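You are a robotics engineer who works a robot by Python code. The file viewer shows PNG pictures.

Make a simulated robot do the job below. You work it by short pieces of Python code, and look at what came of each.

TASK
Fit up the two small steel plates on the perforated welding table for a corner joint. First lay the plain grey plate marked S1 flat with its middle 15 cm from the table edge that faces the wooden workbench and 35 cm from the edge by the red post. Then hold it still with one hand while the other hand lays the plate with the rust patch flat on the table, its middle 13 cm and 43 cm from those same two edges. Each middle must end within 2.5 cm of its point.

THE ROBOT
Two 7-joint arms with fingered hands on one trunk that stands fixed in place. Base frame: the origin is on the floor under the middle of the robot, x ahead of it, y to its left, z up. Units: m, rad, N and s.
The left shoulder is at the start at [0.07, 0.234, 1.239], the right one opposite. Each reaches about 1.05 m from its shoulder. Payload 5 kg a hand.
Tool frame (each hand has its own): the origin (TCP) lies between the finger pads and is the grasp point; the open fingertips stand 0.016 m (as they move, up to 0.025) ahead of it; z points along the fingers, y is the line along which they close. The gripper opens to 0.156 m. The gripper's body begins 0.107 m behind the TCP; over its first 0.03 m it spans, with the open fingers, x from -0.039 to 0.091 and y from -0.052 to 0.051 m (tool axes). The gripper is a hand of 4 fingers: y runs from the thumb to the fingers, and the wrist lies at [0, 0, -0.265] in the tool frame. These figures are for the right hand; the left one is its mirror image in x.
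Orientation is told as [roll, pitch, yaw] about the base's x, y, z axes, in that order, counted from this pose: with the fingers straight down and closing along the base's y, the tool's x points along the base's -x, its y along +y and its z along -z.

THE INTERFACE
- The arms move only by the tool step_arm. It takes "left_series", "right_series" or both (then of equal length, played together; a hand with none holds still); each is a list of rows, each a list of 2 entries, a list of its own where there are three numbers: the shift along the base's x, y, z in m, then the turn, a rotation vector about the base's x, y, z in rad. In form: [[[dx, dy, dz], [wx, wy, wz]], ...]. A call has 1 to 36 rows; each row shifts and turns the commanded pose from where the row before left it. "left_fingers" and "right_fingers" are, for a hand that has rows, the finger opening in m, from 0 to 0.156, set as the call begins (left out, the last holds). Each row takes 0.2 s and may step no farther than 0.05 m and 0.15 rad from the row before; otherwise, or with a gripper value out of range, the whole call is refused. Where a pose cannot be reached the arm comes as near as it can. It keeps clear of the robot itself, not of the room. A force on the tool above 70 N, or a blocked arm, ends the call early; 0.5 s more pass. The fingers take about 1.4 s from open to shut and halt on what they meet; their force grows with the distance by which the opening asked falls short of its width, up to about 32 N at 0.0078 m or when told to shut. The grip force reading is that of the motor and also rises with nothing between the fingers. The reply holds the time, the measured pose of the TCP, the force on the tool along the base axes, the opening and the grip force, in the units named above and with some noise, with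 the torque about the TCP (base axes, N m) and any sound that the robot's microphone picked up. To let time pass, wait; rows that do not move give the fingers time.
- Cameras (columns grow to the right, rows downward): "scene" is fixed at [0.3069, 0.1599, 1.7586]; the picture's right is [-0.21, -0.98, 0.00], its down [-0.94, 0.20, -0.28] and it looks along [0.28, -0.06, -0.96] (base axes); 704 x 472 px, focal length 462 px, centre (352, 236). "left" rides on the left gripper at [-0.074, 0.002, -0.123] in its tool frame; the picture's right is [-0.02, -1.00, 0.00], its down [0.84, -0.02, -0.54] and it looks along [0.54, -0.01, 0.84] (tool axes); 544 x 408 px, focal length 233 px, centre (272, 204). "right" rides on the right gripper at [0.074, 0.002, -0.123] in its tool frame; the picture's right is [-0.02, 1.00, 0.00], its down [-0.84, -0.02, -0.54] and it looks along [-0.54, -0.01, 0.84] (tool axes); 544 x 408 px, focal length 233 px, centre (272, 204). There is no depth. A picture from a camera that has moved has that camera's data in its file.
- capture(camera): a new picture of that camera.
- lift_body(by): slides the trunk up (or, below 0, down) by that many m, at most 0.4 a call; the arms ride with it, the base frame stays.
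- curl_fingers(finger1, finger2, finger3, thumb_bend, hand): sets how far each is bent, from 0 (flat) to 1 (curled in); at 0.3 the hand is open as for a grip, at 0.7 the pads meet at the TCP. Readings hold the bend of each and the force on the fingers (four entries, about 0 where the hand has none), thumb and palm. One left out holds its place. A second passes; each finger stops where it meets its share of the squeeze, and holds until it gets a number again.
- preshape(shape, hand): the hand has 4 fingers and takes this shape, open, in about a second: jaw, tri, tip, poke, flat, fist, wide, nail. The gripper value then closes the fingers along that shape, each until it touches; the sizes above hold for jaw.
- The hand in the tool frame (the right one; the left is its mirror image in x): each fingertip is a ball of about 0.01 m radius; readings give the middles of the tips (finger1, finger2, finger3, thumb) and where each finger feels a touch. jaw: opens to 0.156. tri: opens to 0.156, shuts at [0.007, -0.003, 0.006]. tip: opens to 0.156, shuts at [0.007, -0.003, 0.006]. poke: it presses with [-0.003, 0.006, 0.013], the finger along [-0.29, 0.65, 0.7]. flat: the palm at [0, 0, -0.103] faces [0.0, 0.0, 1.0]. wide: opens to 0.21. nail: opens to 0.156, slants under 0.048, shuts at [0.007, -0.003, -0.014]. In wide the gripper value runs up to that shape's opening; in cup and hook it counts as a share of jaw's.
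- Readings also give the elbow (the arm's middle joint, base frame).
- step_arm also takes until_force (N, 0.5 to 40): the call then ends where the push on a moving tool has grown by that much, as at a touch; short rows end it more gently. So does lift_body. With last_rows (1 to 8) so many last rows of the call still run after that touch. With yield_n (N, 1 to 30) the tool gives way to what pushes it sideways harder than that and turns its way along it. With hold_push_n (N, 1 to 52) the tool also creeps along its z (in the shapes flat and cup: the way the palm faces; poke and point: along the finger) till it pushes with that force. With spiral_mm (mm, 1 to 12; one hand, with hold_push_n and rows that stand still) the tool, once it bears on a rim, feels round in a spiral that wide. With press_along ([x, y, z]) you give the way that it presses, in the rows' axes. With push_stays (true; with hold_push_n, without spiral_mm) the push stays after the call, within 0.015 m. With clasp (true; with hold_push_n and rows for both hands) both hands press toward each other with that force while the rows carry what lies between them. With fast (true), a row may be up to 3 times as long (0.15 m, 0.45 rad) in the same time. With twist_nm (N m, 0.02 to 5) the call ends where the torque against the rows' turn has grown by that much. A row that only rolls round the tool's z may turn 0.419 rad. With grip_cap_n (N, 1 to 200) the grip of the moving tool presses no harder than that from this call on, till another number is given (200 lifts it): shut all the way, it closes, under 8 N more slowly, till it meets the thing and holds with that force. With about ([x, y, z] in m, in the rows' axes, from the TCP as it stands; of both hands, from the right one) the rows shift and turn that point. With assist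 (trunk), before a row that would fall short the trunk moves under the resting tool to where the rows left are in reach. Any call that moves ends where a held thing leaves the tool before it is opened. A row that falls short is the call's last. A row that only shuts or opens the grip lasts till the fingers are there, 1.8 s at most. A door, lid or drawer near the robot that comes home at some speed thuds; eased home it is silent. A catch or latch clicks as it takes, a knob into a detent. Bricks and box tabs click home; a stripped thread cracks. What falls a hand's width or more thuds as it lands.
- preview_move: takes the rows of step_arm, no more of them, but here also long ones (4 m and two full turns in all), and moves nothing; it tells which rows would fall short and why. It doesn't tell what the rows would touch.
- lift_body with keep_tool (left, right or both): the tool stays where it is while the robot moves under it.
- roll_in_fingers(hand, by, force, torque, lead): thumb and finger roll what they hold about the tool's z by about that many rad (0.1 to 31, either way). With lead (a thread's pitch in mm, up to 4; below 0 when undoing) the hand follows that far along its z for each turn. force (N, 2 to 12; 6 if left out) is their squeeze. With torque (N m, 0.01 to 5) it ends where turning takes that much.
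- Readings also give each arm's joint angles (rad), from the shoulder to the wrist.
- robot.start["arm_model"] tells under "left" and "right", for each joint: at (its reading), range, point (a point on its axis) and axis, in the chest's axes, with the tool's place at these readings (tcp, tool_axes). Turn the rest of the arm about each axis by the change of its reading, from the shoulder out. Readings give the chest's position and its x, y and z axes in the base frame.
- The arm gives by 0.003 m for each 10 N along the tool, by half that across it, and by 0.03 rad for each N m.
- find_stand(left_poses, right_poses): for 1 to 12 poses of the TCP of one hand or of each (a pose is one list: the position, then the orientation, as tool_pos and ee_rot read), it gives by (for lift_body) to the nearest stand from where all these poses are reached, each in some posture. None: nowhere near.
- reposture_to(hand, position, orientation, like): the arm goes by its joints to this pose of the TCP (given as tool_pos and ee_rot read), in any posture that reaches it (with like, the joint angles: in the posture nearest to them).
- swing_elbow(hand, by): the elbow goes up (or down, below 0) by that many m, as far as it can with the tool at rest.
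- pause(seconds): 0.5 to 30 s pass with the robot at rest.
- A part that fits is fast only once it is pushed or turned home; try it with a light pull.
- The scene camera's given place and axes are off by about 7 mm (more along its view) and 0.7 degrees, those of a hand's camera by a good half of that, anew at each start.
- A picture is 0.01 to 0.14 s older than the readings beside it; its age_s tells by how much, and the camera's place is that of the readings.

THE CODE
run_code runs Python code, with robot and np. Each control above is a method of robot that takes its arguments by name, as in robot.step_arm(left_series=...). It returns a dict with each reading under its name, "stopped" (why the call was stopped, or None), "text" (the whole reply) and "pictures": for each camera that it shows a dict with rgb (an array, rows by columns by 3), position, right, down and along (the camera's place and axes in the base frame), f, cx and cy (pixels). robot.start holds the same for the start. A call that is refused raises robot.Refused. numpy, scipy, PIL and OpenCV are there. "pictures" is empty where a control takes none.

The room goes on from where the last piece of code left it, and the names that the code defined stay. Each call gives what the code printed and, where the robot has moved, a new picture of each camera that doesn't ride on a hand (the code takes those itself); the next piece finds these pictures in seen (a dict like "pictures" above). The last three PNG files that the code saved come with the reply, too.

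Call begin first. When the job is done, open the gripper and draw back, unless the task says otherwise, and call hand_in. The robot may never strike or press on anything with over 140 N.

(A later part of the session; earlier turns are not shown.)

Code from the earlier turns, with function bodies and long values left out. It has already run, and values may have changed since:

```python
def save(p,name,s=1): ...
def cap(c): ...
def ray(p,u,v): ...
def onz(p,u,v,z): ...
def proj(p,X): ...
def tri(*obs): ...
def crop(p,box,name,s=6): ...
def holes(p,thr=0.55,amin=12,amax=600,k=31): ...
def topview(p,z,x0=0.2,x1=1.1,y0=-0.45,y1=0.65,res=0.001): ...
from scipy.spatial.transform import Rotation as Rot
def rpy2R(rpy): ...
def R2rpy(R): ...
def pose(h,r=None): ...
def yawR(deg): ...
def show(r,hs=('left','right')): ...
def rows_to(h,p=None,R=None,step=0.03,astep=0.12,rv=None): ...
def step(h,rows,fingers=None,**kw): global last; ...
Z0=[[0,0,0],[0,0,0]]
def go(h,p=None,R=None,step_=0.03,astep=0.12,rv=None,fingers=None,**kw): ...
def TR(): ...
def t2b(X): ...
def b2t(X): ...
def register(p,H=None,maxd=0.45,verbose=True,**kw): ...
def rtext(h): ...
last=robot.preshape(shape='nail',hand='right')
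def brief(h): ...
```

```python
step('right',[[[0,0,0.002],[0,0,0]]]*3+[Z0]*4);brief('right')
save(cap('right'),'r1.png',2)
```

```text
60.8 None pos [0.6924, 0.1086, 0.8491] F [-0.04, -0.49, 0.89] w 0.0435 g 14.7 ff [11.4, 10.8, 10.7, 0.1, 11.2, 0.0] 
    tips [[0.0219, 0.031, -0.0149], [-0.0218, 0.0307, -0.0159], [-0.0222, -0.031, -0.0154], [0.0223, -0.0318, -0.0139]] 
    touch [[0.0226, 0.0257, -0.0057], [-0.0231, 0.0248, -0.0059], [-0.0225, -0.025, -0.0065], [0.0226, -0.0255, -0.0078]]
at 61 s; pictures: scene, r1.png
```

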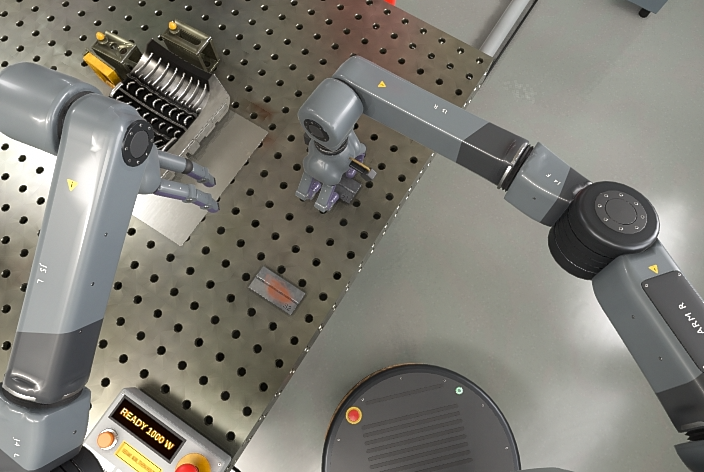

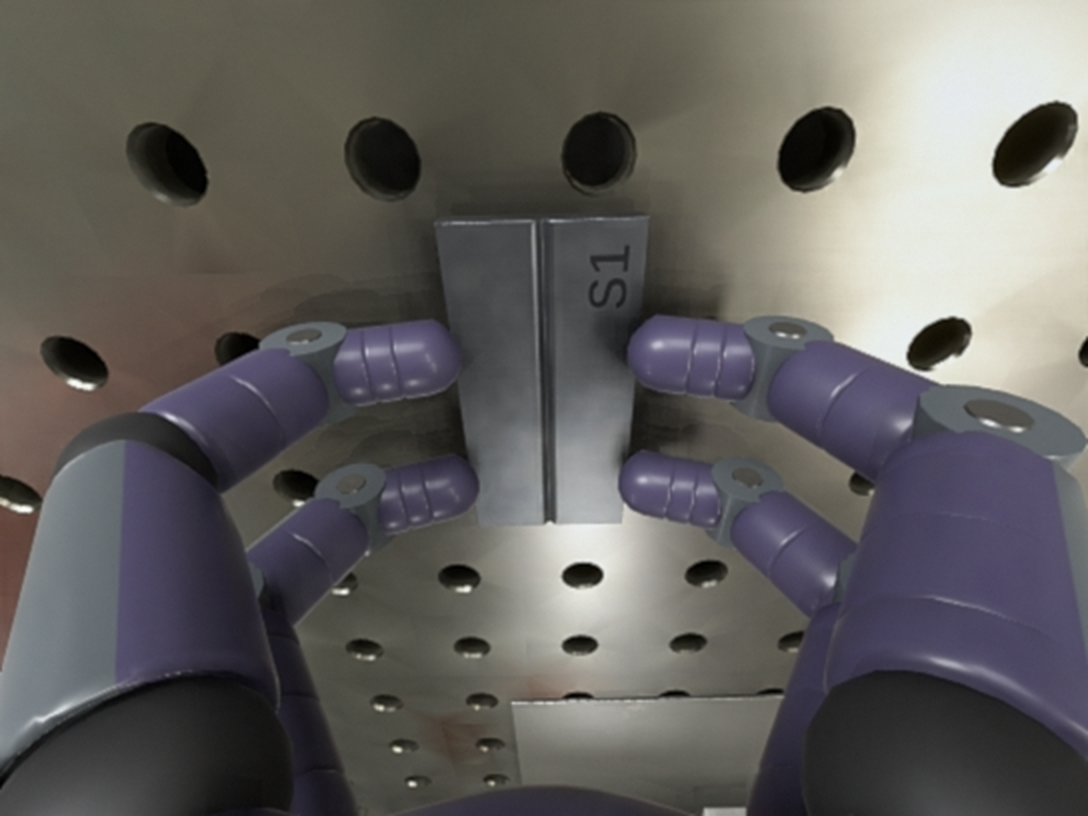

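```python
step('right',[[[0,0,0.002],[0,0,0]]]*3+[Z0]*4);brief('right')
save(cap('right'),'r1.png',2)
```

```text
62.3 None pos [0.6925, 0.1083, 0.8528] F [-0.02, -0.03, -3.05] w 0.0429 g 14.8 ff [11.2, 9.6, 9.8, 0.1, 11.1, 0.0] 
    tips [[0.0218, 0.0312, -0.0136], [-0.0228, 0.0316, -0.0144], [-0.0215, -0.0305, -0.0144], [0.0223, -0.0318, -0.0139]] 
    touch [[0.0222, 0.0246, -0.0062], [-0.0226, 0.0255, -0.0056], [-0.0221, -0.0251, -0.0064], [0.0235, -0.0251, -0.0061]]
at 62 s; pictures: scene, r1.png
```

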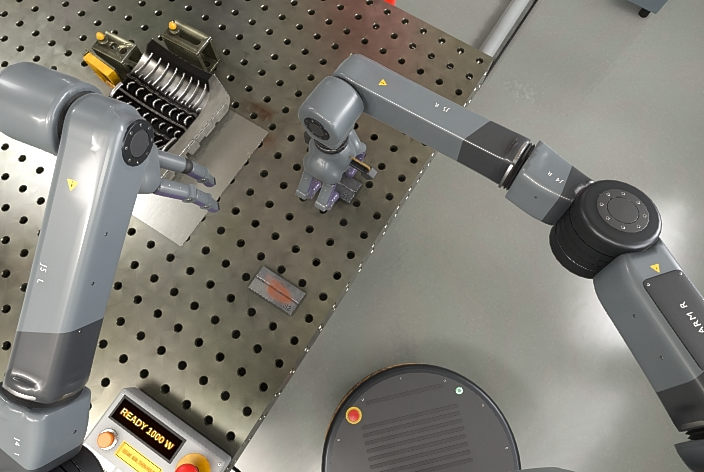

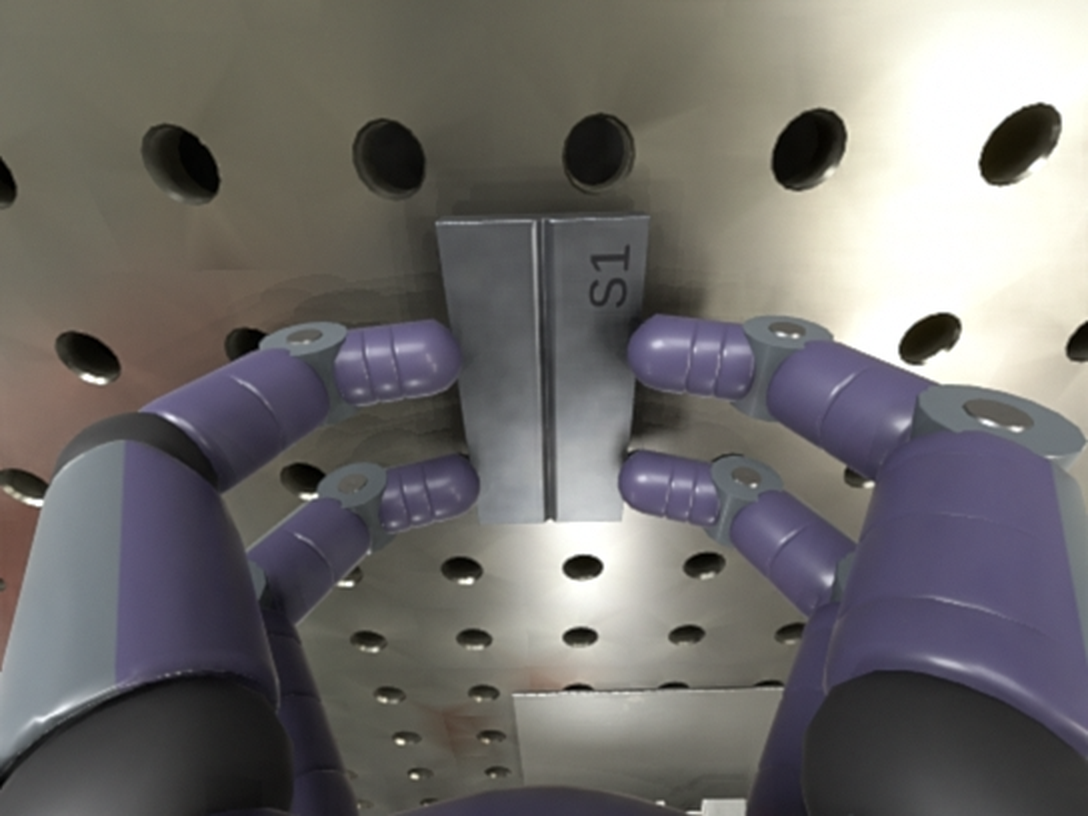

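```python
step('right',[[[0,0,0.004],[0,0,0]]]*4+[Z0]*3);brief('right')
Rh=cap('right');qh=register(Rh,k=71,amax=1500);save(Rh,'r0.png',2)
g1=t2b([0.15,0.348,0]);print(g1)
print(robot.preview_move(right_series=rows_to('right',[g1[0],g1[1],0.87])+[[[0,0,-0.025],[0,0,0]]])['text'])
```

```text
64.0 None pos [0.6934, 0.1081, 0.8705] F [0.01, 0.27, -2.58] w 0.0429 g 14.8 ff [11.2, 9.6, 9.8, 0.0, 11.1, 0.1] 
    tips [[0.0218, 0.0312, -0.0136], [-0.0228, 0.0316, -0.0144], [-0.0215, -0.0305, -0.0144], [0.0223, -0.0318, -0.0139]] 
    touch [[0.0218, 0.0254, -0.0052], [-0.0235, 0.025, -0.0053], [-0.0217, -0.0249, -0.006], [0.0229, -0.0248, -0.0062]]
n 20 rms 0.92 dpos(table) [ 0.0013 -0.0006  0.    ] drot deg [-0.1   0.28  0.08]
[0.7806 0.035  0.8505]
every row is in reach
right fingertips at the last pose, as now bent (base frame): [[0.742, 0.041, 0.86], [0.773, 0.072, 0.86], [0.816, 0.029, 0.859], [0.786, -0.003, 0.859]]
at 64 s; pictures: scene, r0.png
```

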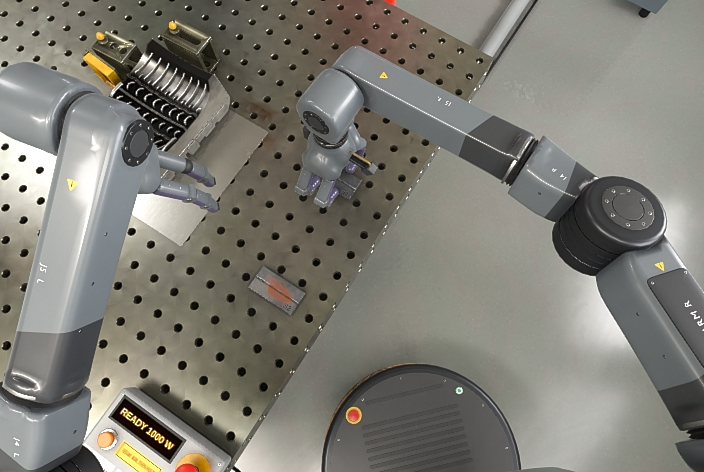

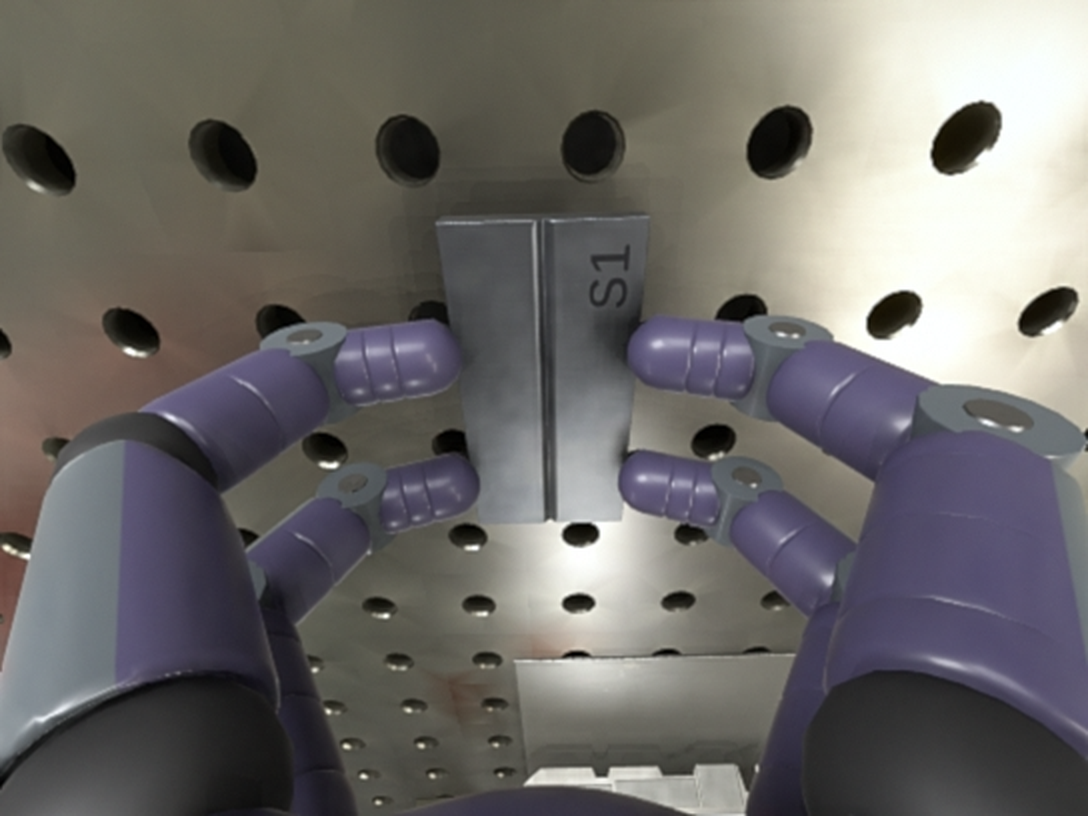

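```python
go('right',[g1[0]+0.001,g1[1]+0.001,0.87],step_=0.008)
step('right',[Z0]*2);brief('right')
go('right',[g1[0]+0.001,g1[1]+0.001,0.858],step_=0.004)
step('right',[[[0,0,-0.001],[0,0,0]]]*14,until_force=4);brief('right')
step('right',[Z0]*3);brief('right')
print(b2t(pose('right')[0]))
save(cap('right'),'r0.png',2)
```

```text
t 67.4 stopped None
  right pos [0.7817 0.0362 0.8703] rpy [ 0.5  0.  45.1] F [-0.4, 0.6, -3.8] T [-0.01, -0.01, 0.02] w 0.0425 g 15.0
     ff [11.1, 9.8, 9.4, 0.0, 11.4, 0.0] q [1.408, -0.101, -1.443, 0.309, -1.749, 1.466, 1.19] elbow [0.4147, -0.1638, 1.1897]
67.9 None pos [0.7819, 0.0359, 0.8702] F [0.02, -0.24, -3.04] w 0.0426 g 15.1 ff [10.9, 10.1, 9.4, 0.0, 11.5, 0.0] 
    tips [[0.0218, 0.0312, -0.0136], [-0.0228, 0.0316, -0.0144], [-0.0215, -0.0305, -0.0144], [0.0223, -0.0318, -0.0139]] 
    touch [[0.0215, 0.0251, -0.0053], [-0.0231, 0.0257, -0.0048], [-0.0224, -0.0253, -0.0048], [0.0219, -0.0253, -0.006]]
t 69.2 stopped None
  right pos [0.7803 0.0362 0.8582] rpy [ 0.3  0.  45.1] F [0.2, 0.8, -2.8] T [0.07, -0.02, 0.01] w 0.0426 g 15.5
     ff [10.8, 10.1, 9.4, 0.0, 11.4, 0.1] q [1.395, -0.112, -1.447, 0.288, -1.752, 1.447, 1.182] elbow [0.4104, -0.1627, 1.181]
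72.1 stopped in row 12 (right hand): the force on the tool changed by as much as was asked; the commanded pose now lies on the row's line, as far along as the tool got pos [0.7822, 0.0368, 0.8499] F [0.4, 0.4, -1.9] w 0.0426 g 15.5 ff [10.6, 11.1, 10.6, 0.1, 11.1, 0.1] 
    tips [[0.0218, 0.0312, -0.0136], [-0.0228, 0.0316, -0.0144], [-0.0215, -0.0305, -0.0144], [0.0223, -0.0318, -0.0139]] 
    touch [[0.0219, 0.025, -0.0049], [-0.0227, 0.0253, -0.0049], [-0.023, -0.0248, -0.0054], [0.0219, -0.0249, -0.0059]]
72.8 None pos [0.7815, 0.0359, 0.8504] F [0.22, 0.37, -1.56] w 0.0426 g 14.7 ff [10.5, 11.2, 10.6, 0.0, 10.9, 0.1] 
    tips [[0.0218, 0.0312, -0.0136], [-0.0228, 0.0316, -0.0144], [-0.0215, -0.0305, -0.0144], [0.0223, -0.0318, -0.0139]] 
    touch [[0.0218, 0.0245, -0.0052], [-0.0226, 0.0246, -0.0052], [-0.0231, -0.0246, -0.006], [0.0216, -0.0253, -0.0058]]
[ 0.1513  0.348  -0.0001]
at 73 s; pictures: scene, r0.png
```

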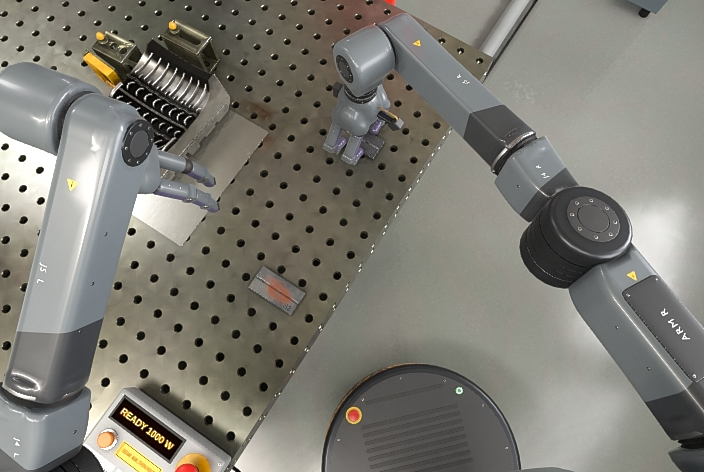

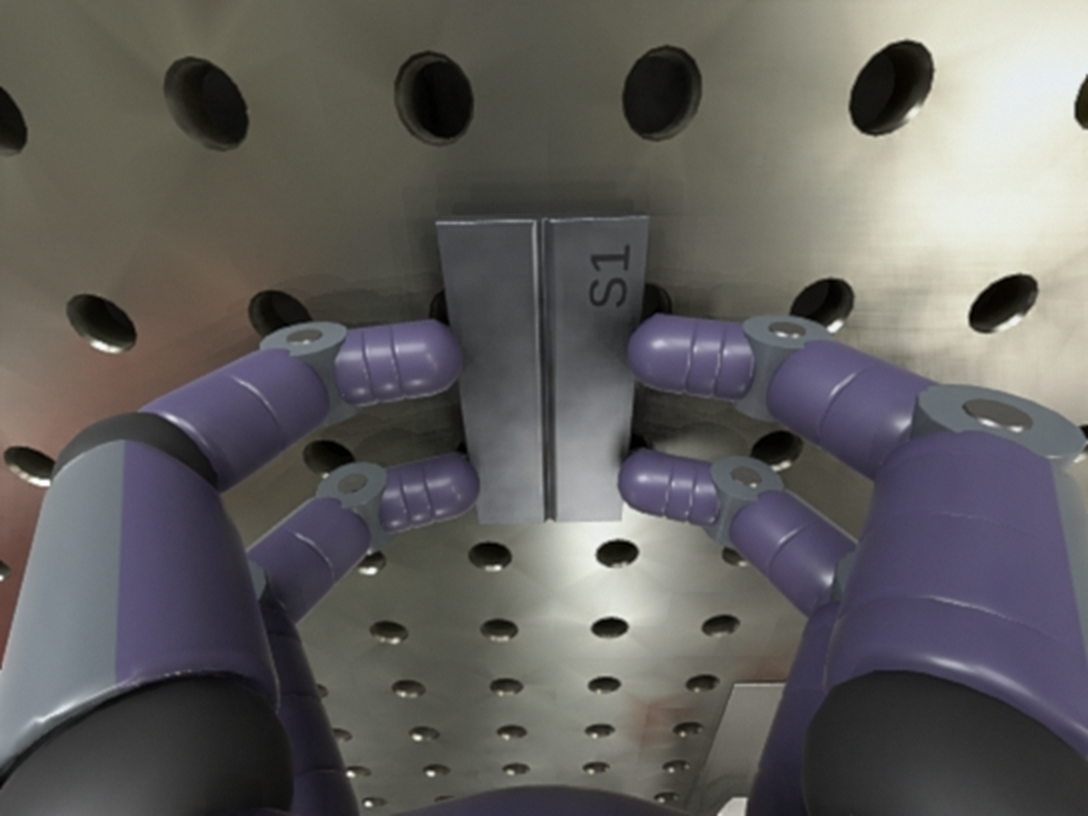

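```python
step('right',[[[0,0,-0.0005],[0,0,0]]]*2+[Z0]*3);brief('right')
step('right',[Z0]*5,fingers=0.051);brief('right')
step('right',[[[0,0,0.003],[0,0,0]]]*5);brief('right')
go('right',[g1[0]-0.03,g1[1]-0.03,0.96],step_=0.02,fingers=0.10)
Ra=cap('right');save(Ra,'r0.png',2);qa=register(Ra,k=51)
```

```text
73.9 None pos [0.7813, 0.0357, 0.8503] F [0.01, 0.3, 0.15] w 0.0426 g 14.8 ff [10.6, 11.8, 11.0, 0.1, 11.1, 0.0] 
    tips [[0.0218, 0.0312, -0.0136], [-0.0228, 0.0316, -0.0144], [-0.0215, -0.0305, -0.0144], [0.0223, -0.0318, -0.0139]] 
    touch [[0.022, 0.0254, -0.005], [-0.0222, 0.0251, -0.0054], [-0.0229, -0.025, -0.0059], [0.0218, -0.0248, -0.0057]]
75.7 None pos [0.781, 0.0347, 0.8486] F [-0.39, 0.18, 0.27] w 0.0501 g 0.2 ff [0.1, 0.2, 0.1, 0.0, 0.0, 0.0] 
    tips [[0.022, 0.0355, -0.0107], [-0.0223, 0.0335, -0.012], [-0.0222, -0.035, -0.0126], [0.0219, -0.035, -0.0121]] 
    touch None
77.1 None pos [0.7821, 0.0349, 0.8644] F [-0.3, 0.6, 0.3] w 0.0505 g 0.1 ff [0.1, 0.0, 0.0, 0.0, 0.0, 0.0] 
    tips [[0.022, 0.0355, -0.0107], [-0.0225, 0.0349, -0.0117], [-0.0219, -0.0352, -0.0103], [0.0222, -0.0351, -0.0116]] 
    touch None
t 78.7 stopped None
  right pos [0.7504 0.0054 0.9595] rpy [ 0.3 -0.2 45.1] F [-0.4, -0.7, -1.3] T [0.02, 0.03, -0.02] w 0.0977 g 0.0
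     ff [0.0, 0.1, 0.0, 0.1, 0.1, 0.1] q [1.491, 0.173, -1.428, 0.775, -1.712, 1.604, 1.375] elbow [0.4195, -0.261, 1.2139]
n 40 rms 0.29 dpos(table) [-0.0006 -0.0008  0.0006] drot deg [0.04 0.13 0.02]
at 79 s; pictures: scene, r0.png
```

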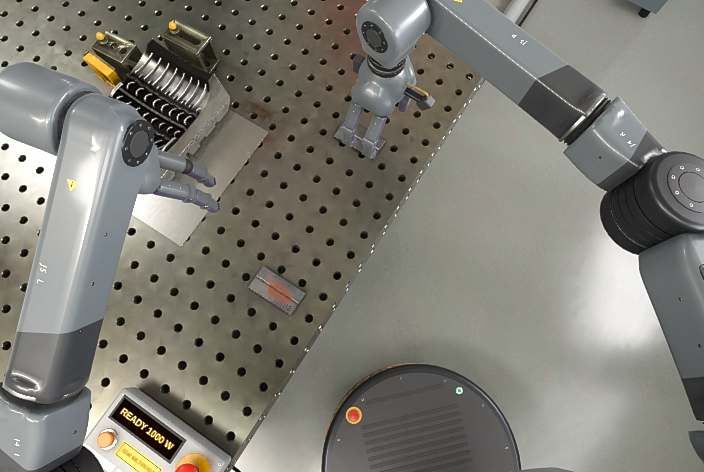

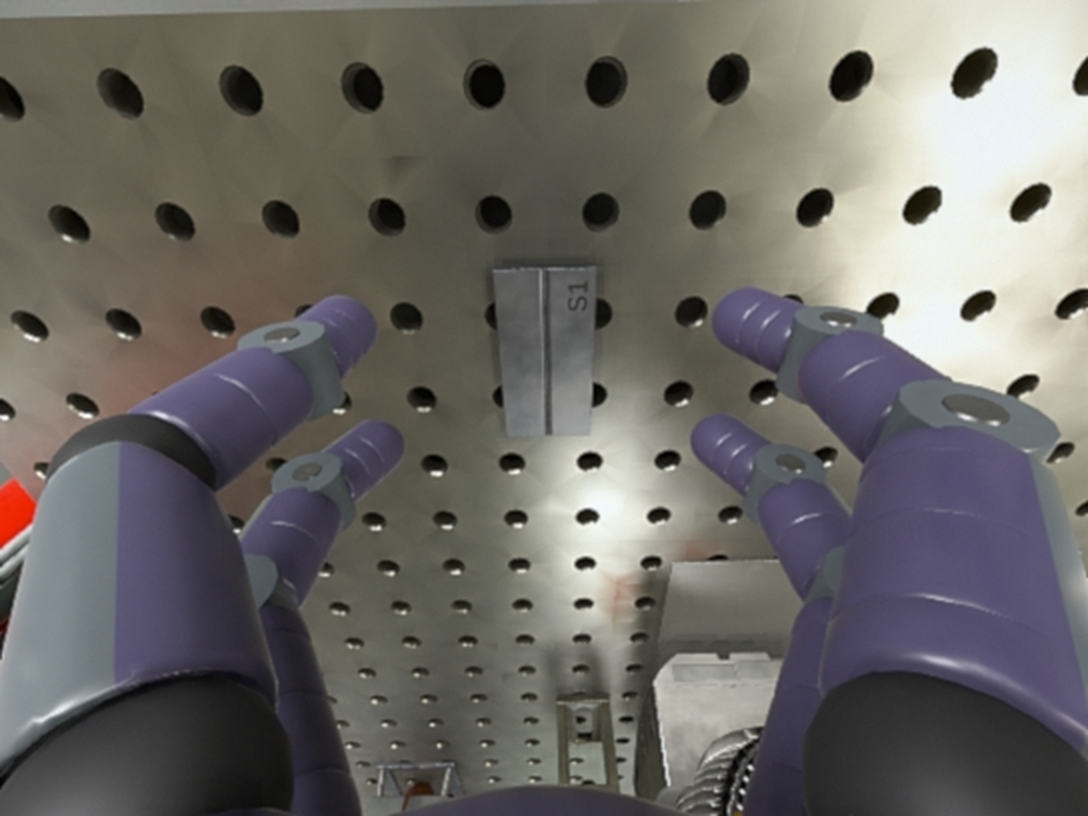

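```python
C=np.array([onz(qa,u/2,v/2,0.008) for u,v in [(494,269),(596,267),(590,434),(507,436)]]);print(C,C.mean(0))
print('near edge',onz(qa,100/2,14/2,0),onz(qa,600/2,3/2,0))
last=robot.preshape(shape='poke',hand='right');rtext('right')
save(cap('right'),'r0.png',2)
s=cap('scene');crop(s,(300,0,480,200),'c.png',5)
```

```text
[[0.0985 0.3239 0.008 ]
 [0.0986 0.3731 0.008 ]
 [0.1981 0.3736 0.008 ]
 [0.1984 0.3239 0.008 ]] [0.1484 0.3486 0.008 ]
near edge [ 0.0001  0.1796 -0.    ] [0.0005 0.3713 0.    ]
t: 80.3
right_tool_pos: [0.7492, 0.0056, 0.9591]
right_ee_rot: [0.007, -0.001, 0.79]
right_wrist_force: [0.6, -0.1, -0.4]
right_wrist_torque: [0.0, -0.01, 0.0]
right_gripper_width: 0.0003
right_grip_force: 0.1
right_shape: poke
right_bend: [0.8, 0.8, 0.8, 0.31]
right_finger forces: [0.0, 0.1, 0.0, 0.0, 0.1, 0.0]
right_fingertips: [[0.0217, 0.0109, -0.0369], [-0.0218, 0.0108, -0.0365], [-0.0224, -0.0117, -0.0359], [0.0018, 0.0019, 0.0054]]
right_joint angles: [1.489, 0.173, -1.429, 0.775, -1.712, 1.604, 1.377]
right_elbow: [0.4195, -0.261, 1.2139]
at 80 s; pictures: scene, r0.png, c.png
```

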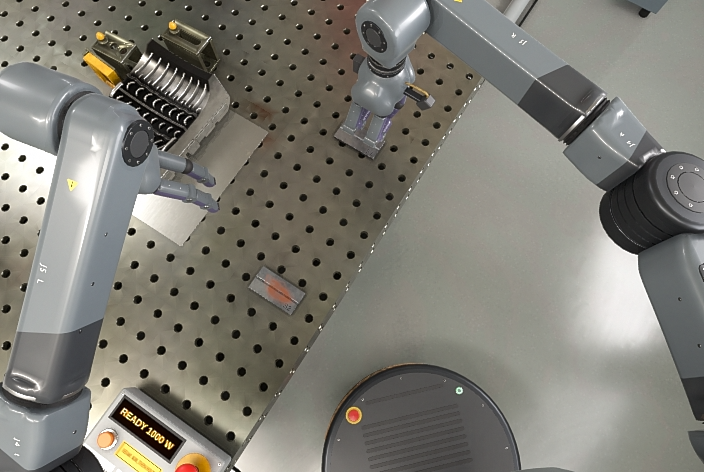

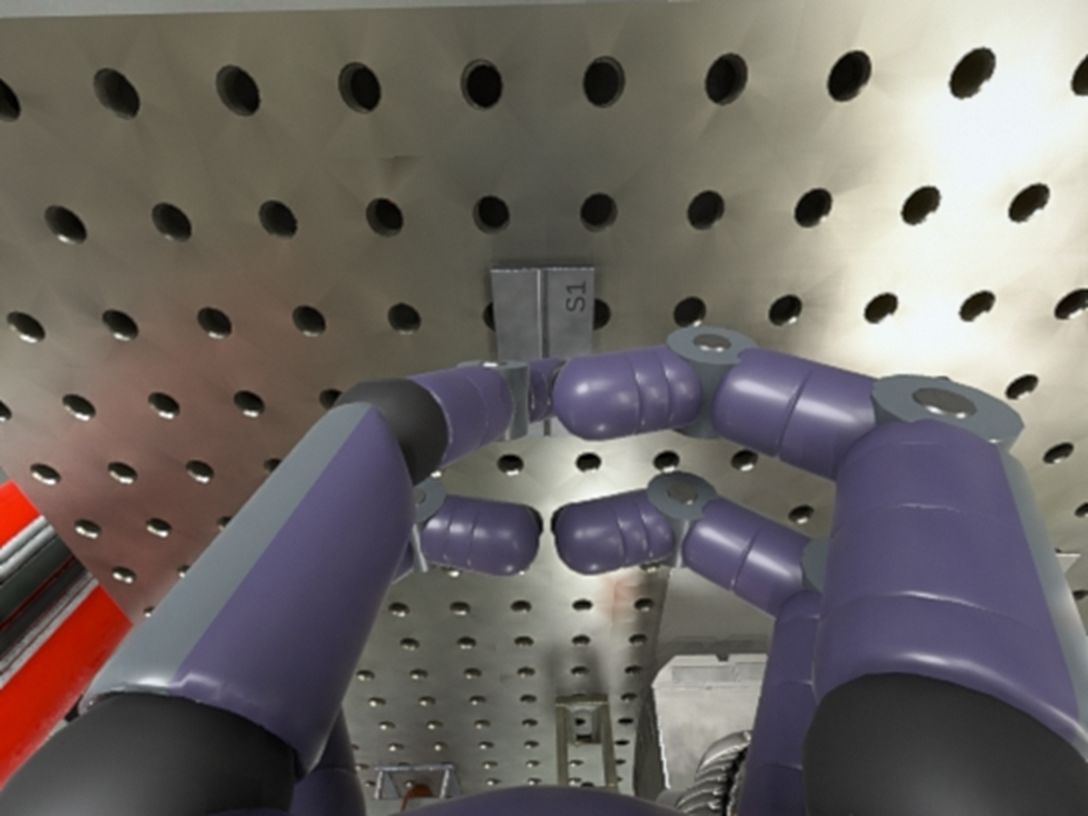

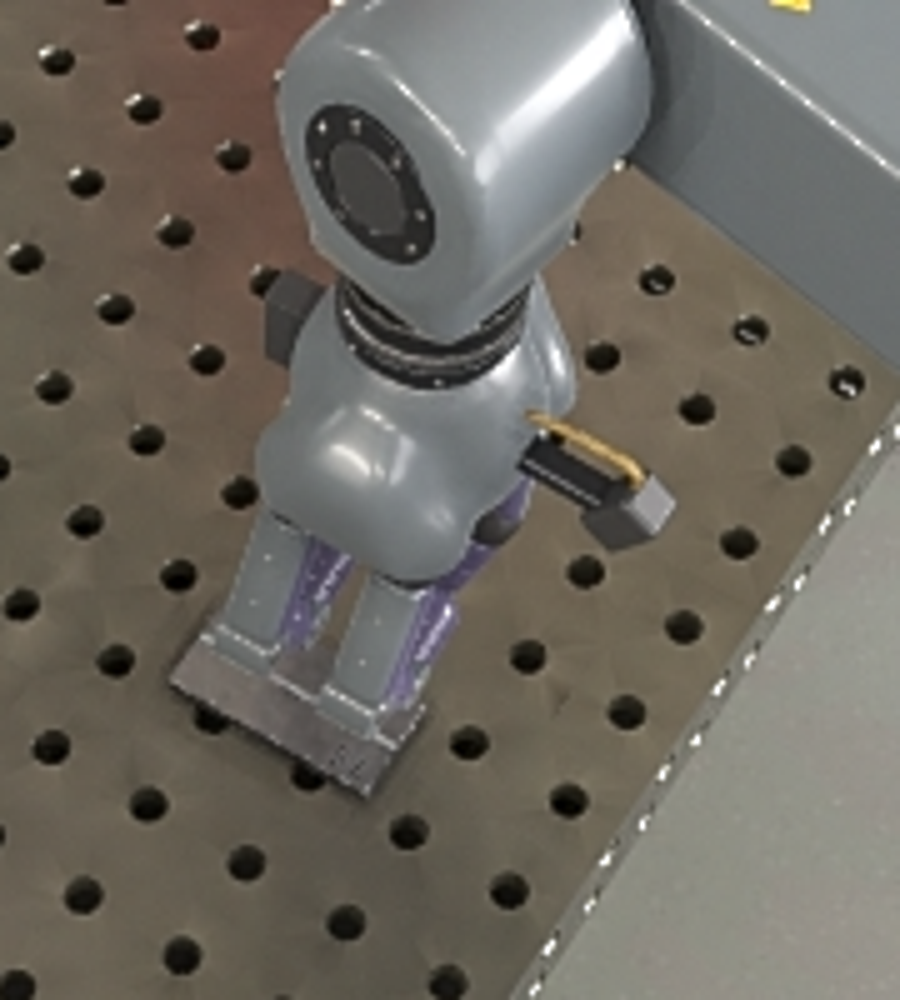

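```python
av=TR()[:,0];bv=TR()[:,1]
up=-0.25*av-0.38*bv;up=up+np.array([0,0,np.sqrt(1-up@up)])
ax=np.cross([0,0,1],up);Rt=Rot.from_rotvec(ax/np.linalg.norm(ax)*np.arccos(up[2])).as_matrix()
Rhold=Rt@yawR(135);print(Rhold,np.degrees(R2rpy(Rhold)),'finger dir',Rhold@np.array([-0.29,0.65,0.7]))
tipt=np.array([0.0018,0.0019,0.0054])
ph=t2b([0.152,0.339,0.008+0.010])-Rhold@tipt;print(ph)
rows=rows_to('right',ph+[0,0,0.08],Rhold)
print(robot.preview_move(right_series=rows+[[[0,0,-0.085],[0,0,0]]])['text'])
c2=t2b([0.1072,0.714,0]);g2=t2b([0.13,0.432,0]);print(c2,g2)
rows=rows_to('left',[c2[0],c2[1],0.97],rv=[0,0,np.radians(-135)],step=0.1,astep=0.4)
d=g2-c2
rows+=[[[0,0,-0.125],[0,0,0]],[[0,0,0.03],[0,0,0]],[[d[0]/2,d[1]/2,0],[0,0,-np.pi/2]],[[d[0]/2,d[1]/2,0],[0,0,0]],[[0,0,-0.03],[0,0,0]]]
print(robot.preview_move(left_series=rows)['text'])
```

```text
[[ 0.6886 -0.7193 -0.0919]
 [-0.6176 -0.6482  0.4455]
 [-0.38   -0.25   -0.8906]] [-15.6806 -22.3337 138.1141] finger dir [-0.7316  0.0696 -0.6757]
[0.789  0.03   0.8745]
every row is in reach
right fingertips at the last pose, as now bent (base frame): [[0.798, -0.007, 0.891], [0.768, 0.02, 0.908], [0.785, 0.035, 0.914], [0.787, 0.031, 0.864]]
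[0.4915 0.2635 0.8505] [0.707  0.0802 0.8505]
left hand would fall short: row 10, 11 (row 10: the arm would meet the other arm; short by 0.006 m and 0.0 rad; the last pose is in reach with the trunk moved by -0.1 m; with assist the robot looks for a place from which the rows are in reach)
left fingertips at the last pose, as now bent (base frame): [[0.629, 0.035, 0.839], [0.66, 0.003, 0.839], [0.785, 0.128, 0.839], [0.754, 0.159, 0.839]]
at 80 s; pictures: scene
```

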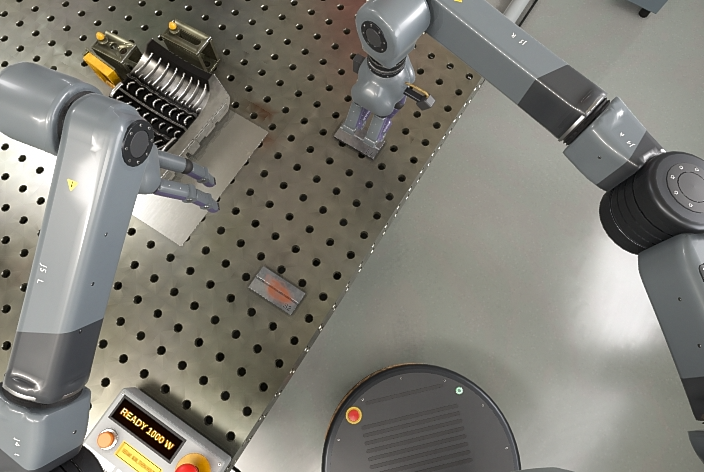

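```python
go('right',ph+[0,0,0.07],Rhold,step_=0.02)
go('right',ph+[0,0,0.015],Rhold,step_=0.015)
step('right',[Z0]*2)
p,R=pose('right');print('tip in table',b2t(p+R@np.array(last['right_fingertips'][3])))
save(cap('right'),'r0.png',2)
print(robot.preview_move(left_series=rows)['text'])
```

```text
t 83.7 stopped None
  right pos [0.7898 0.0303 0.945 ] rpy [-15.6 -22.6 138.1] F [-0.5, 0.1, 0.8] T [0.03, 0.03, -0.01] w 0.0003 g 0.2
     ff [0.0, 0.0, 0.0, 0.1, 0.1, 0.0] q [1.377, 0.11, -1.239, 0.433, -1.457, 1.487, -0.518] elbow [0.417, -0.2426, 1.1828]
t 84.9 stopped None
  right pos [0.7877 0.0293 0.8882] rpy [-15.8 -22.  138.1] F [0.7, 0.4, 0.2] T [-0.01, 0.0, -0.02] w 0.0003 g 0.0
     ff [0.0, 0.0, 0.0, 0.0, 0.0, 0.1] q [1.316, 0.086, -1.253, 0.379, -1.464, 1.419, -0.574] elbow [0.4144, -0.2317, 1.1598]
tip in table [0.1534 0.342  0.0316]
every row is in reach
left fingertips at the last pose, as now bent (base frame): [[0.629, 0.035, 0.839], [0.66, 0.003, 0.839], [0.785, 0.128, 0.839], [0.754, 0.159, 0.839]]
at 85 s; pictures: scene, r0.png
```

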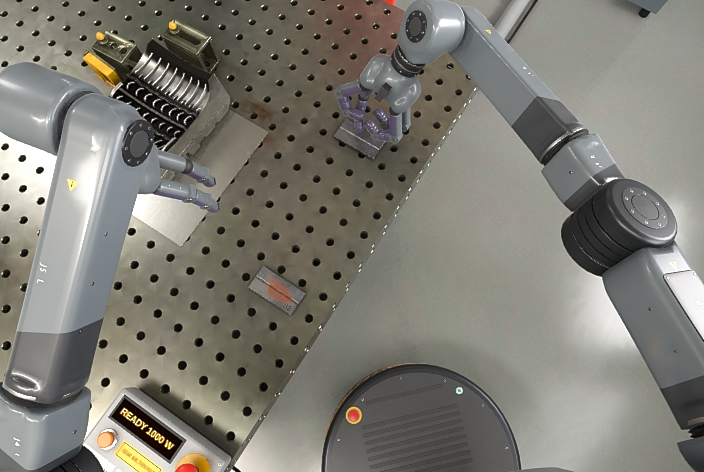

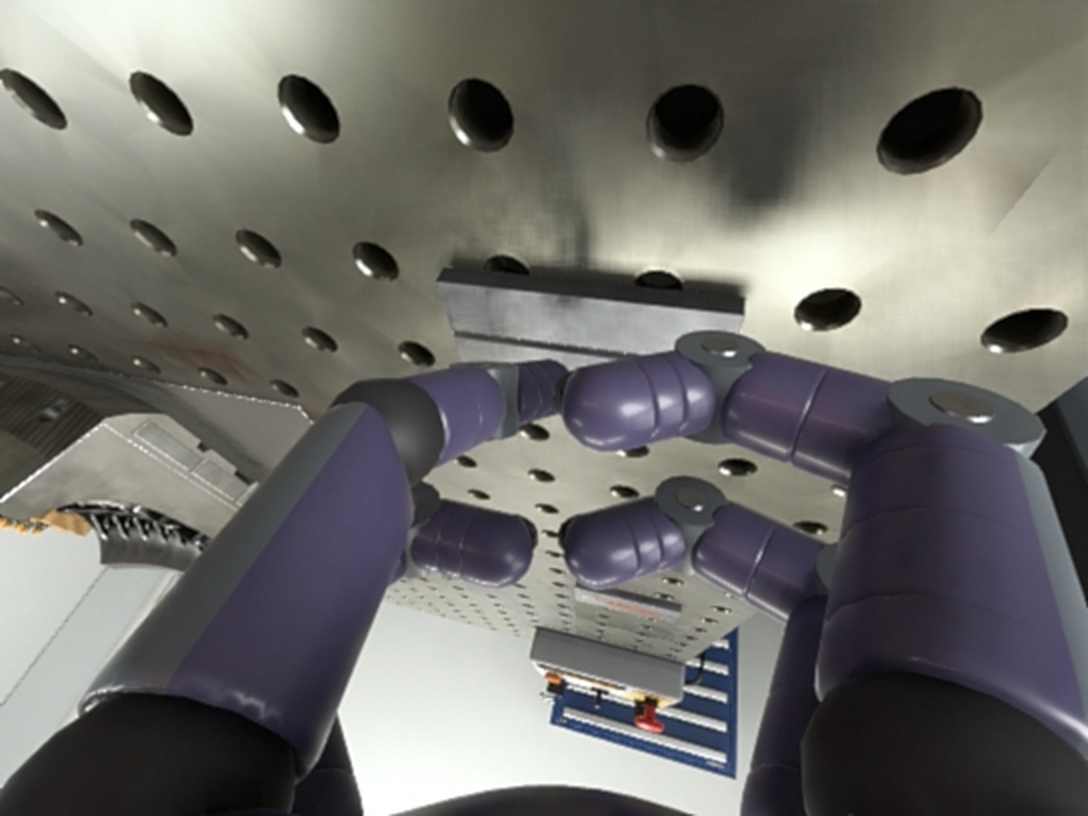

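```python
d=-0.002*bv-0.003*av
step('right',[[[d[0],d[1],-0.005],[0,0,0]]]+[Z0])
step('right',[[[0,0,-0.001],[0,0,0]]]*16,until_force=3);brief('right')
step('right',[Z0]*8,hold_push_n=9,press_along=[0,0,-1],push_stays=True);rtext('right')
p,R=pose('right');print('tip in table',b2t(p+R@np.array(last['right_fingertips'][3])))
save(cap('right'),'r0.png',2)
```

```text
89.2 stopped in row 12 (right hand): the force on the tool changed by as much as was asked; the commanded pose now lies on the row's line, as far along as the tool got pos [0.7859, 0.0269, 0.8763] F [0.8, 0.1, 1.5] w 0.0003 g 0.1 ff [0.1, 0.0, 0.1, 0.0, 1.2, 0.0] 
    tips [[0.0219, 0.0132, -0.04], [-0.022, 0.0131, -0.0404], [-0.0217, -0.0134, -0.0394], [-0.0003, -0.0005, 0.0076]] 
    touch [None, None, None, [0.0015, 0.0017, 0.0185]]
t: 91.0
right_tool_pos: [0.7861, 0.0273, 0.8759]
right_ee_rot: [-0.279, -0.386, 2.412]
right_wrist_force: [0.6, -0.8, 10.3]
right_mean force: [0.34, -0.25, 7.33]
right_still pressing with: 9
right_wrist_torque: [0.05, 0.03, 0.02]
right_gripper_width: 0.0003
right_grip_force: 0.1
right_shape: poke
right_bend: [0.81, 0.81, 0.8, 0.3]
right_finger forces: [0.0, 0.0, 0.0, 0.0, 9.4, 0.0]
right_fingertips: [[0.0219, 0.0132, -0.04], [-0.022, 0.0131, -0.0404], [-0.0217, -0.0134, -0.0394], [0.0003, 0.0013, 0.0064]]
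right_touch: [-, -, -, [0.0016, 0.0003, 0.0193]]
right_joint angles: [1.3, 0.08, -1.253, 0.36, -1.461, 1.403, -0.599]
right_elbow: [0.4141, -0.2324, 1.1531]
right joints allow a turn about the tool's z of: [3.491, -2.269]
tip in table [0.1489 0.3409 0.0193]
at 91 s; pictures: scene, r0.png
```

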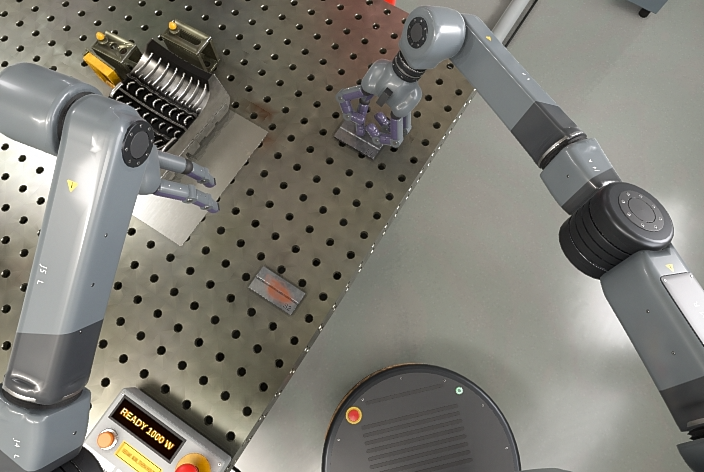

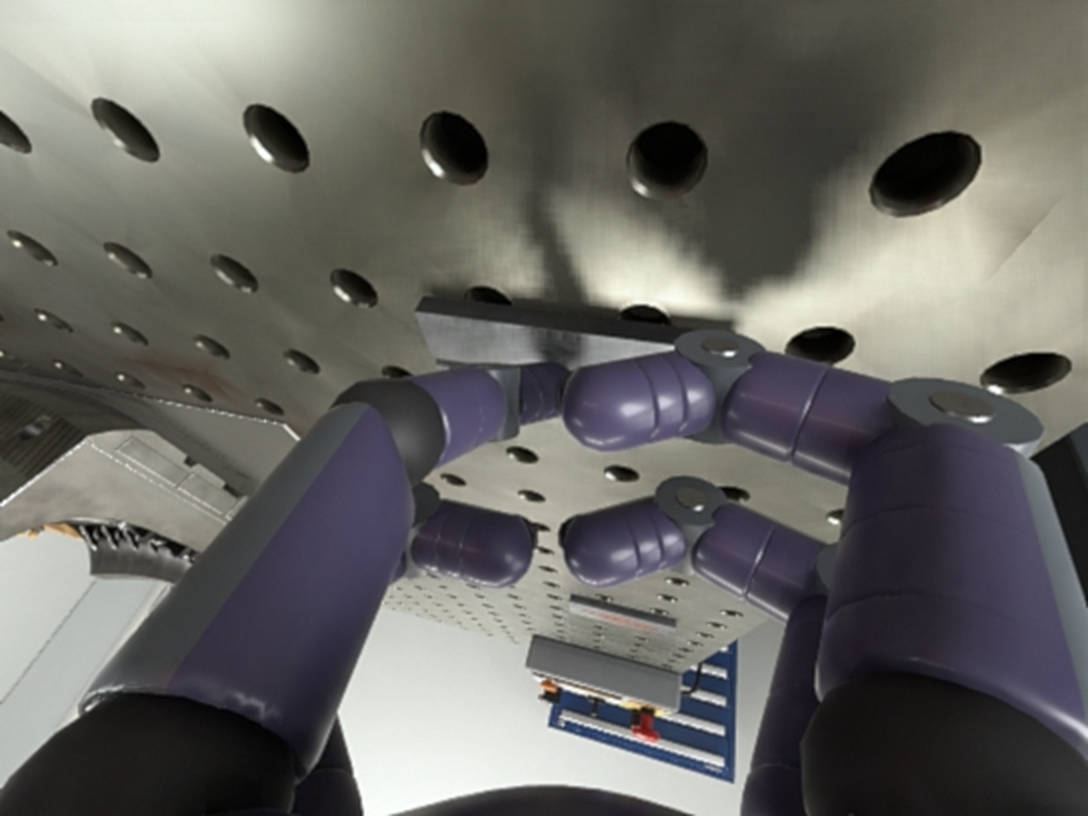

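```python
go('left',[c2[0],c2[1],1.03],rv=[0,0,np.radians(-135)],step_=0.02)
last=robot.preshape(shape='nail',hand='left')
go('left',[c2[0],c2[1],0.92],yawR(-135),step_=0.02,fingers=0.07)
step('left',[Z0]*5);show(last);print(last.get('right_still pressing with'))
La=cap('left');save(La,'l0.png',2);qLa=register(La,k=61,amax=1000)
```

```text
t 96.2 stopped None
  left pos [0.4922 0.2665 1.0312] rpy [  -0.1    0.  -134.9] F [0.1, -0.2, -0.6] T [0.01, -0.01, 0.03] w 0.1558 g 0.1
     ff [0.0, 0.0, 0.0, 0.0, 0.1, 0.0] q [0.979, 1.248, -0.801, 2.334, 1.58, -1.841, 0.236] elbow [0.1927, 0.5589, 1.1846]
t 98.8 stopped None
  left pos [0.4927 0.2612 0.9191] rpy [   0.1    0.2 -135. ] F [0.8, -0.7, 1.0] T [0.03, -0.03, 0.01] w 0.0742 g 0.2
     ff [0.0, 0.1, 0.0, 0.0, 0.0, 0.0] q [0.822, 1.269, -0.956, 2.337, 1.344, -1.632, 0.209] elbow [0.1776, 0.5632, 1.1656]
t 99.9 stopped None
  left pos [0.4927 0.2613 0.9195] rpy [   0.1    0.3 -135. ] F [-0.6, -0.3, 0.3] T [0.0, 0.0, 0.0] w 0.0703 g 0.0
     ff [0.0, 0.0, 0.1, 0.0, 0.0, 0.0] q [0.822, 1.271, -0.956, 2.337, 1.344, -1.632, 0.211] elbow [0.1776, 0.5632, 1.1656]
  right pos [0.7867 0.0266 0.8748] rpy [-16.  -22.1 138.2] F [-0.3, 0.2, 8.4] T [0.02, 0.01, -0.02] w 0.0003 g 0.1
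     ff [0.1, 0.1, 0.0, 0.0, 8.4, 0.1] q [1.299, 0.086, -1.253, 0.368, -1.461, 1.401, -0.595] elbow [0.4116, -0.2313, 1.1555]
9
n 35 rms 0.28 dpos(table) [0.002  0.0008 0.0017] drot deg [-0.2  -0.16  0.1 ]
at 100 s; pictures: scene, l0.png
```

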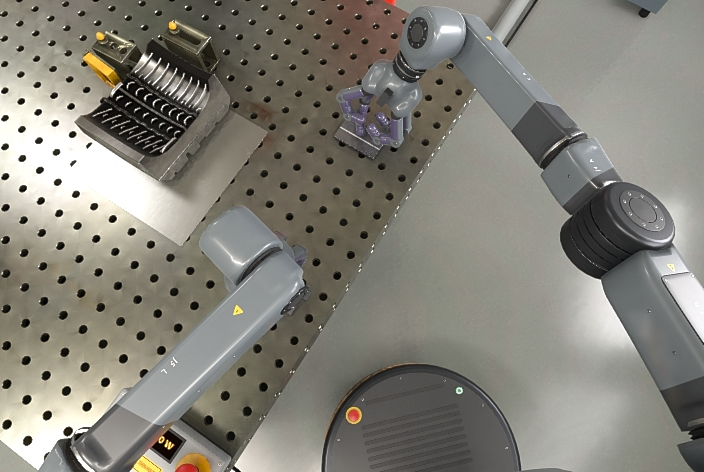

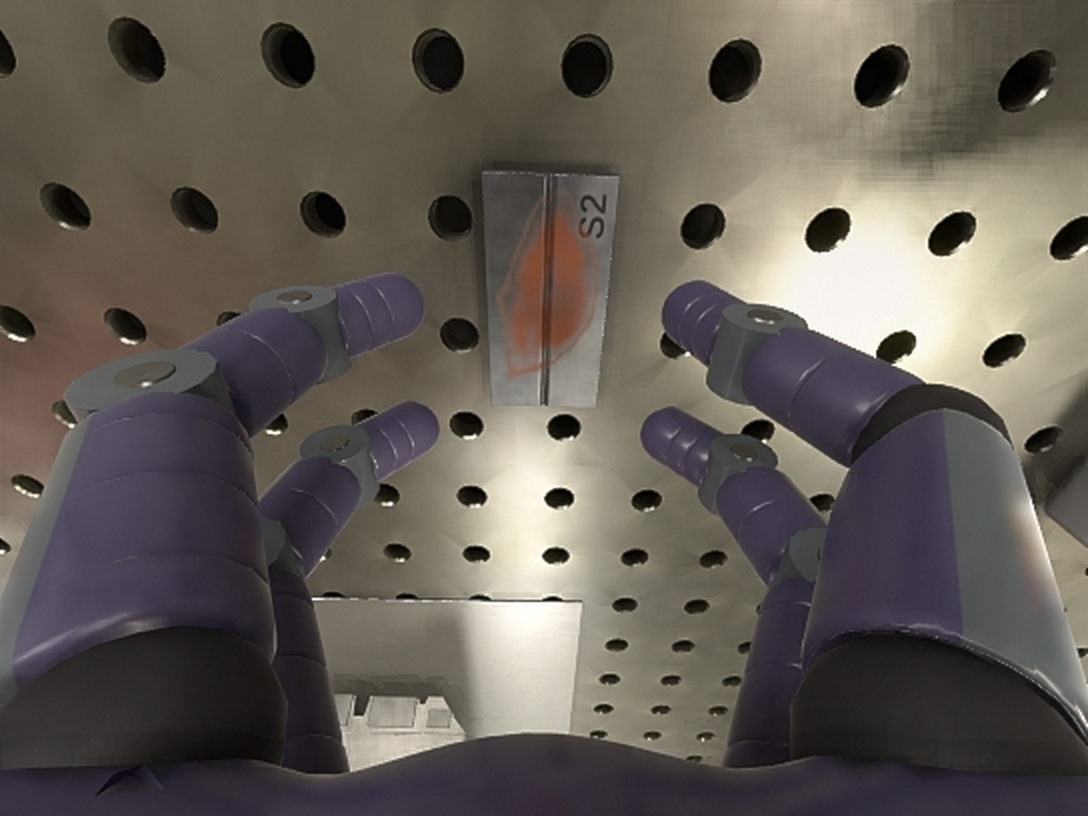

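```python
C=np.array([onz(qLa,u/2,v/2,0.008) for u,v in [(482,172),(619,176),(596,406),(492,404)]]);print(C,C.mean(0))
c2=t2b(C.mean(0));print(c2)
step('left',[Z0]*4,fingers=0.054)
go('left',[c2[0],c2[1],0.875],yawR(-135),step_=0.012)
go('left',[c2[0],c2[1],0.868],yawR(-135),step_=0.006)
step('left',[Z0]*2);print(b2t(pose('left')[0]));brief('left')
Lb=cap('left');save(Lb,'l0.png',2)
p,R=pose('left')
Cb=np.array([onz(Lb,*proj(Lb,t2b(c)),0.859) for c in C]);print([proj(Lb,t2b(c))*2 for c in C])
```

```text
[[0.0574 0.6891 0.008 ]
 [0.0573 0.7386 0.008 ]
 [0.1566 0.7392 0.008 ]
 [0.157  0.6894 0.008 ]] [0.1071 0.7141 0.008 ]
[0.4914 0.2635 0.8585]
t 103.1 stopped None
  left pos [0.4914 0.2639 0.8745] rpy [   0.3   -0.3 -135.4] F [-0.2, -0.1, -0.1] T [-0.03, -0.01, -0.01] w 0.054 g 0.0
     ff [0.0, 0.0, 0.0, 0.0, 0.1, 0.0] q [0.754, 1.265, -1.004, 2.306, 1.262, -1.55, 0.183] elbow [0.1709, 0.5633, 1.1557]
t 103.8 stopped None
  left pos [0.4904 0.2646 0.8686] rpy [  -0.1    0.1 -134.9] F [0.0, -0.4, 0.0] T [0.0, 0.0, -0.01] w 0.054 g 0.0
     ff [0.1, 0.1, 0.1, 0.0, 0.1, 0.1] q [0.747, 1.258, -1.014, 2.304, 1.237, -1.548, 0.197] elbow [0.1734, 0.5589, 1.1536]
[0.1073 0.7151 0.0176]
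104.3 None pos [0.4908, 0.2644, 0.8681] F [-0.06, 0.05, -0.02] w 0.054 g 0.1 ff [0.1, 0.0, 0.1, 0.1, 0.0, 0.1] 
    tips [[-0.022, 0.0357, -0.0087], [0.0214, 0.038, -0.0084], [0.0226, -0.0365, -0.009], [-0.0224, -0.0362, -0.0093]] 
    touch None
[array([456.5924, 212.5141]), array([639.9884, 217.2357]), array([605.6321, 490.239 ]), array([476.5224, 489.0311])]
at 104 s; pictures: scene, l0.png
```

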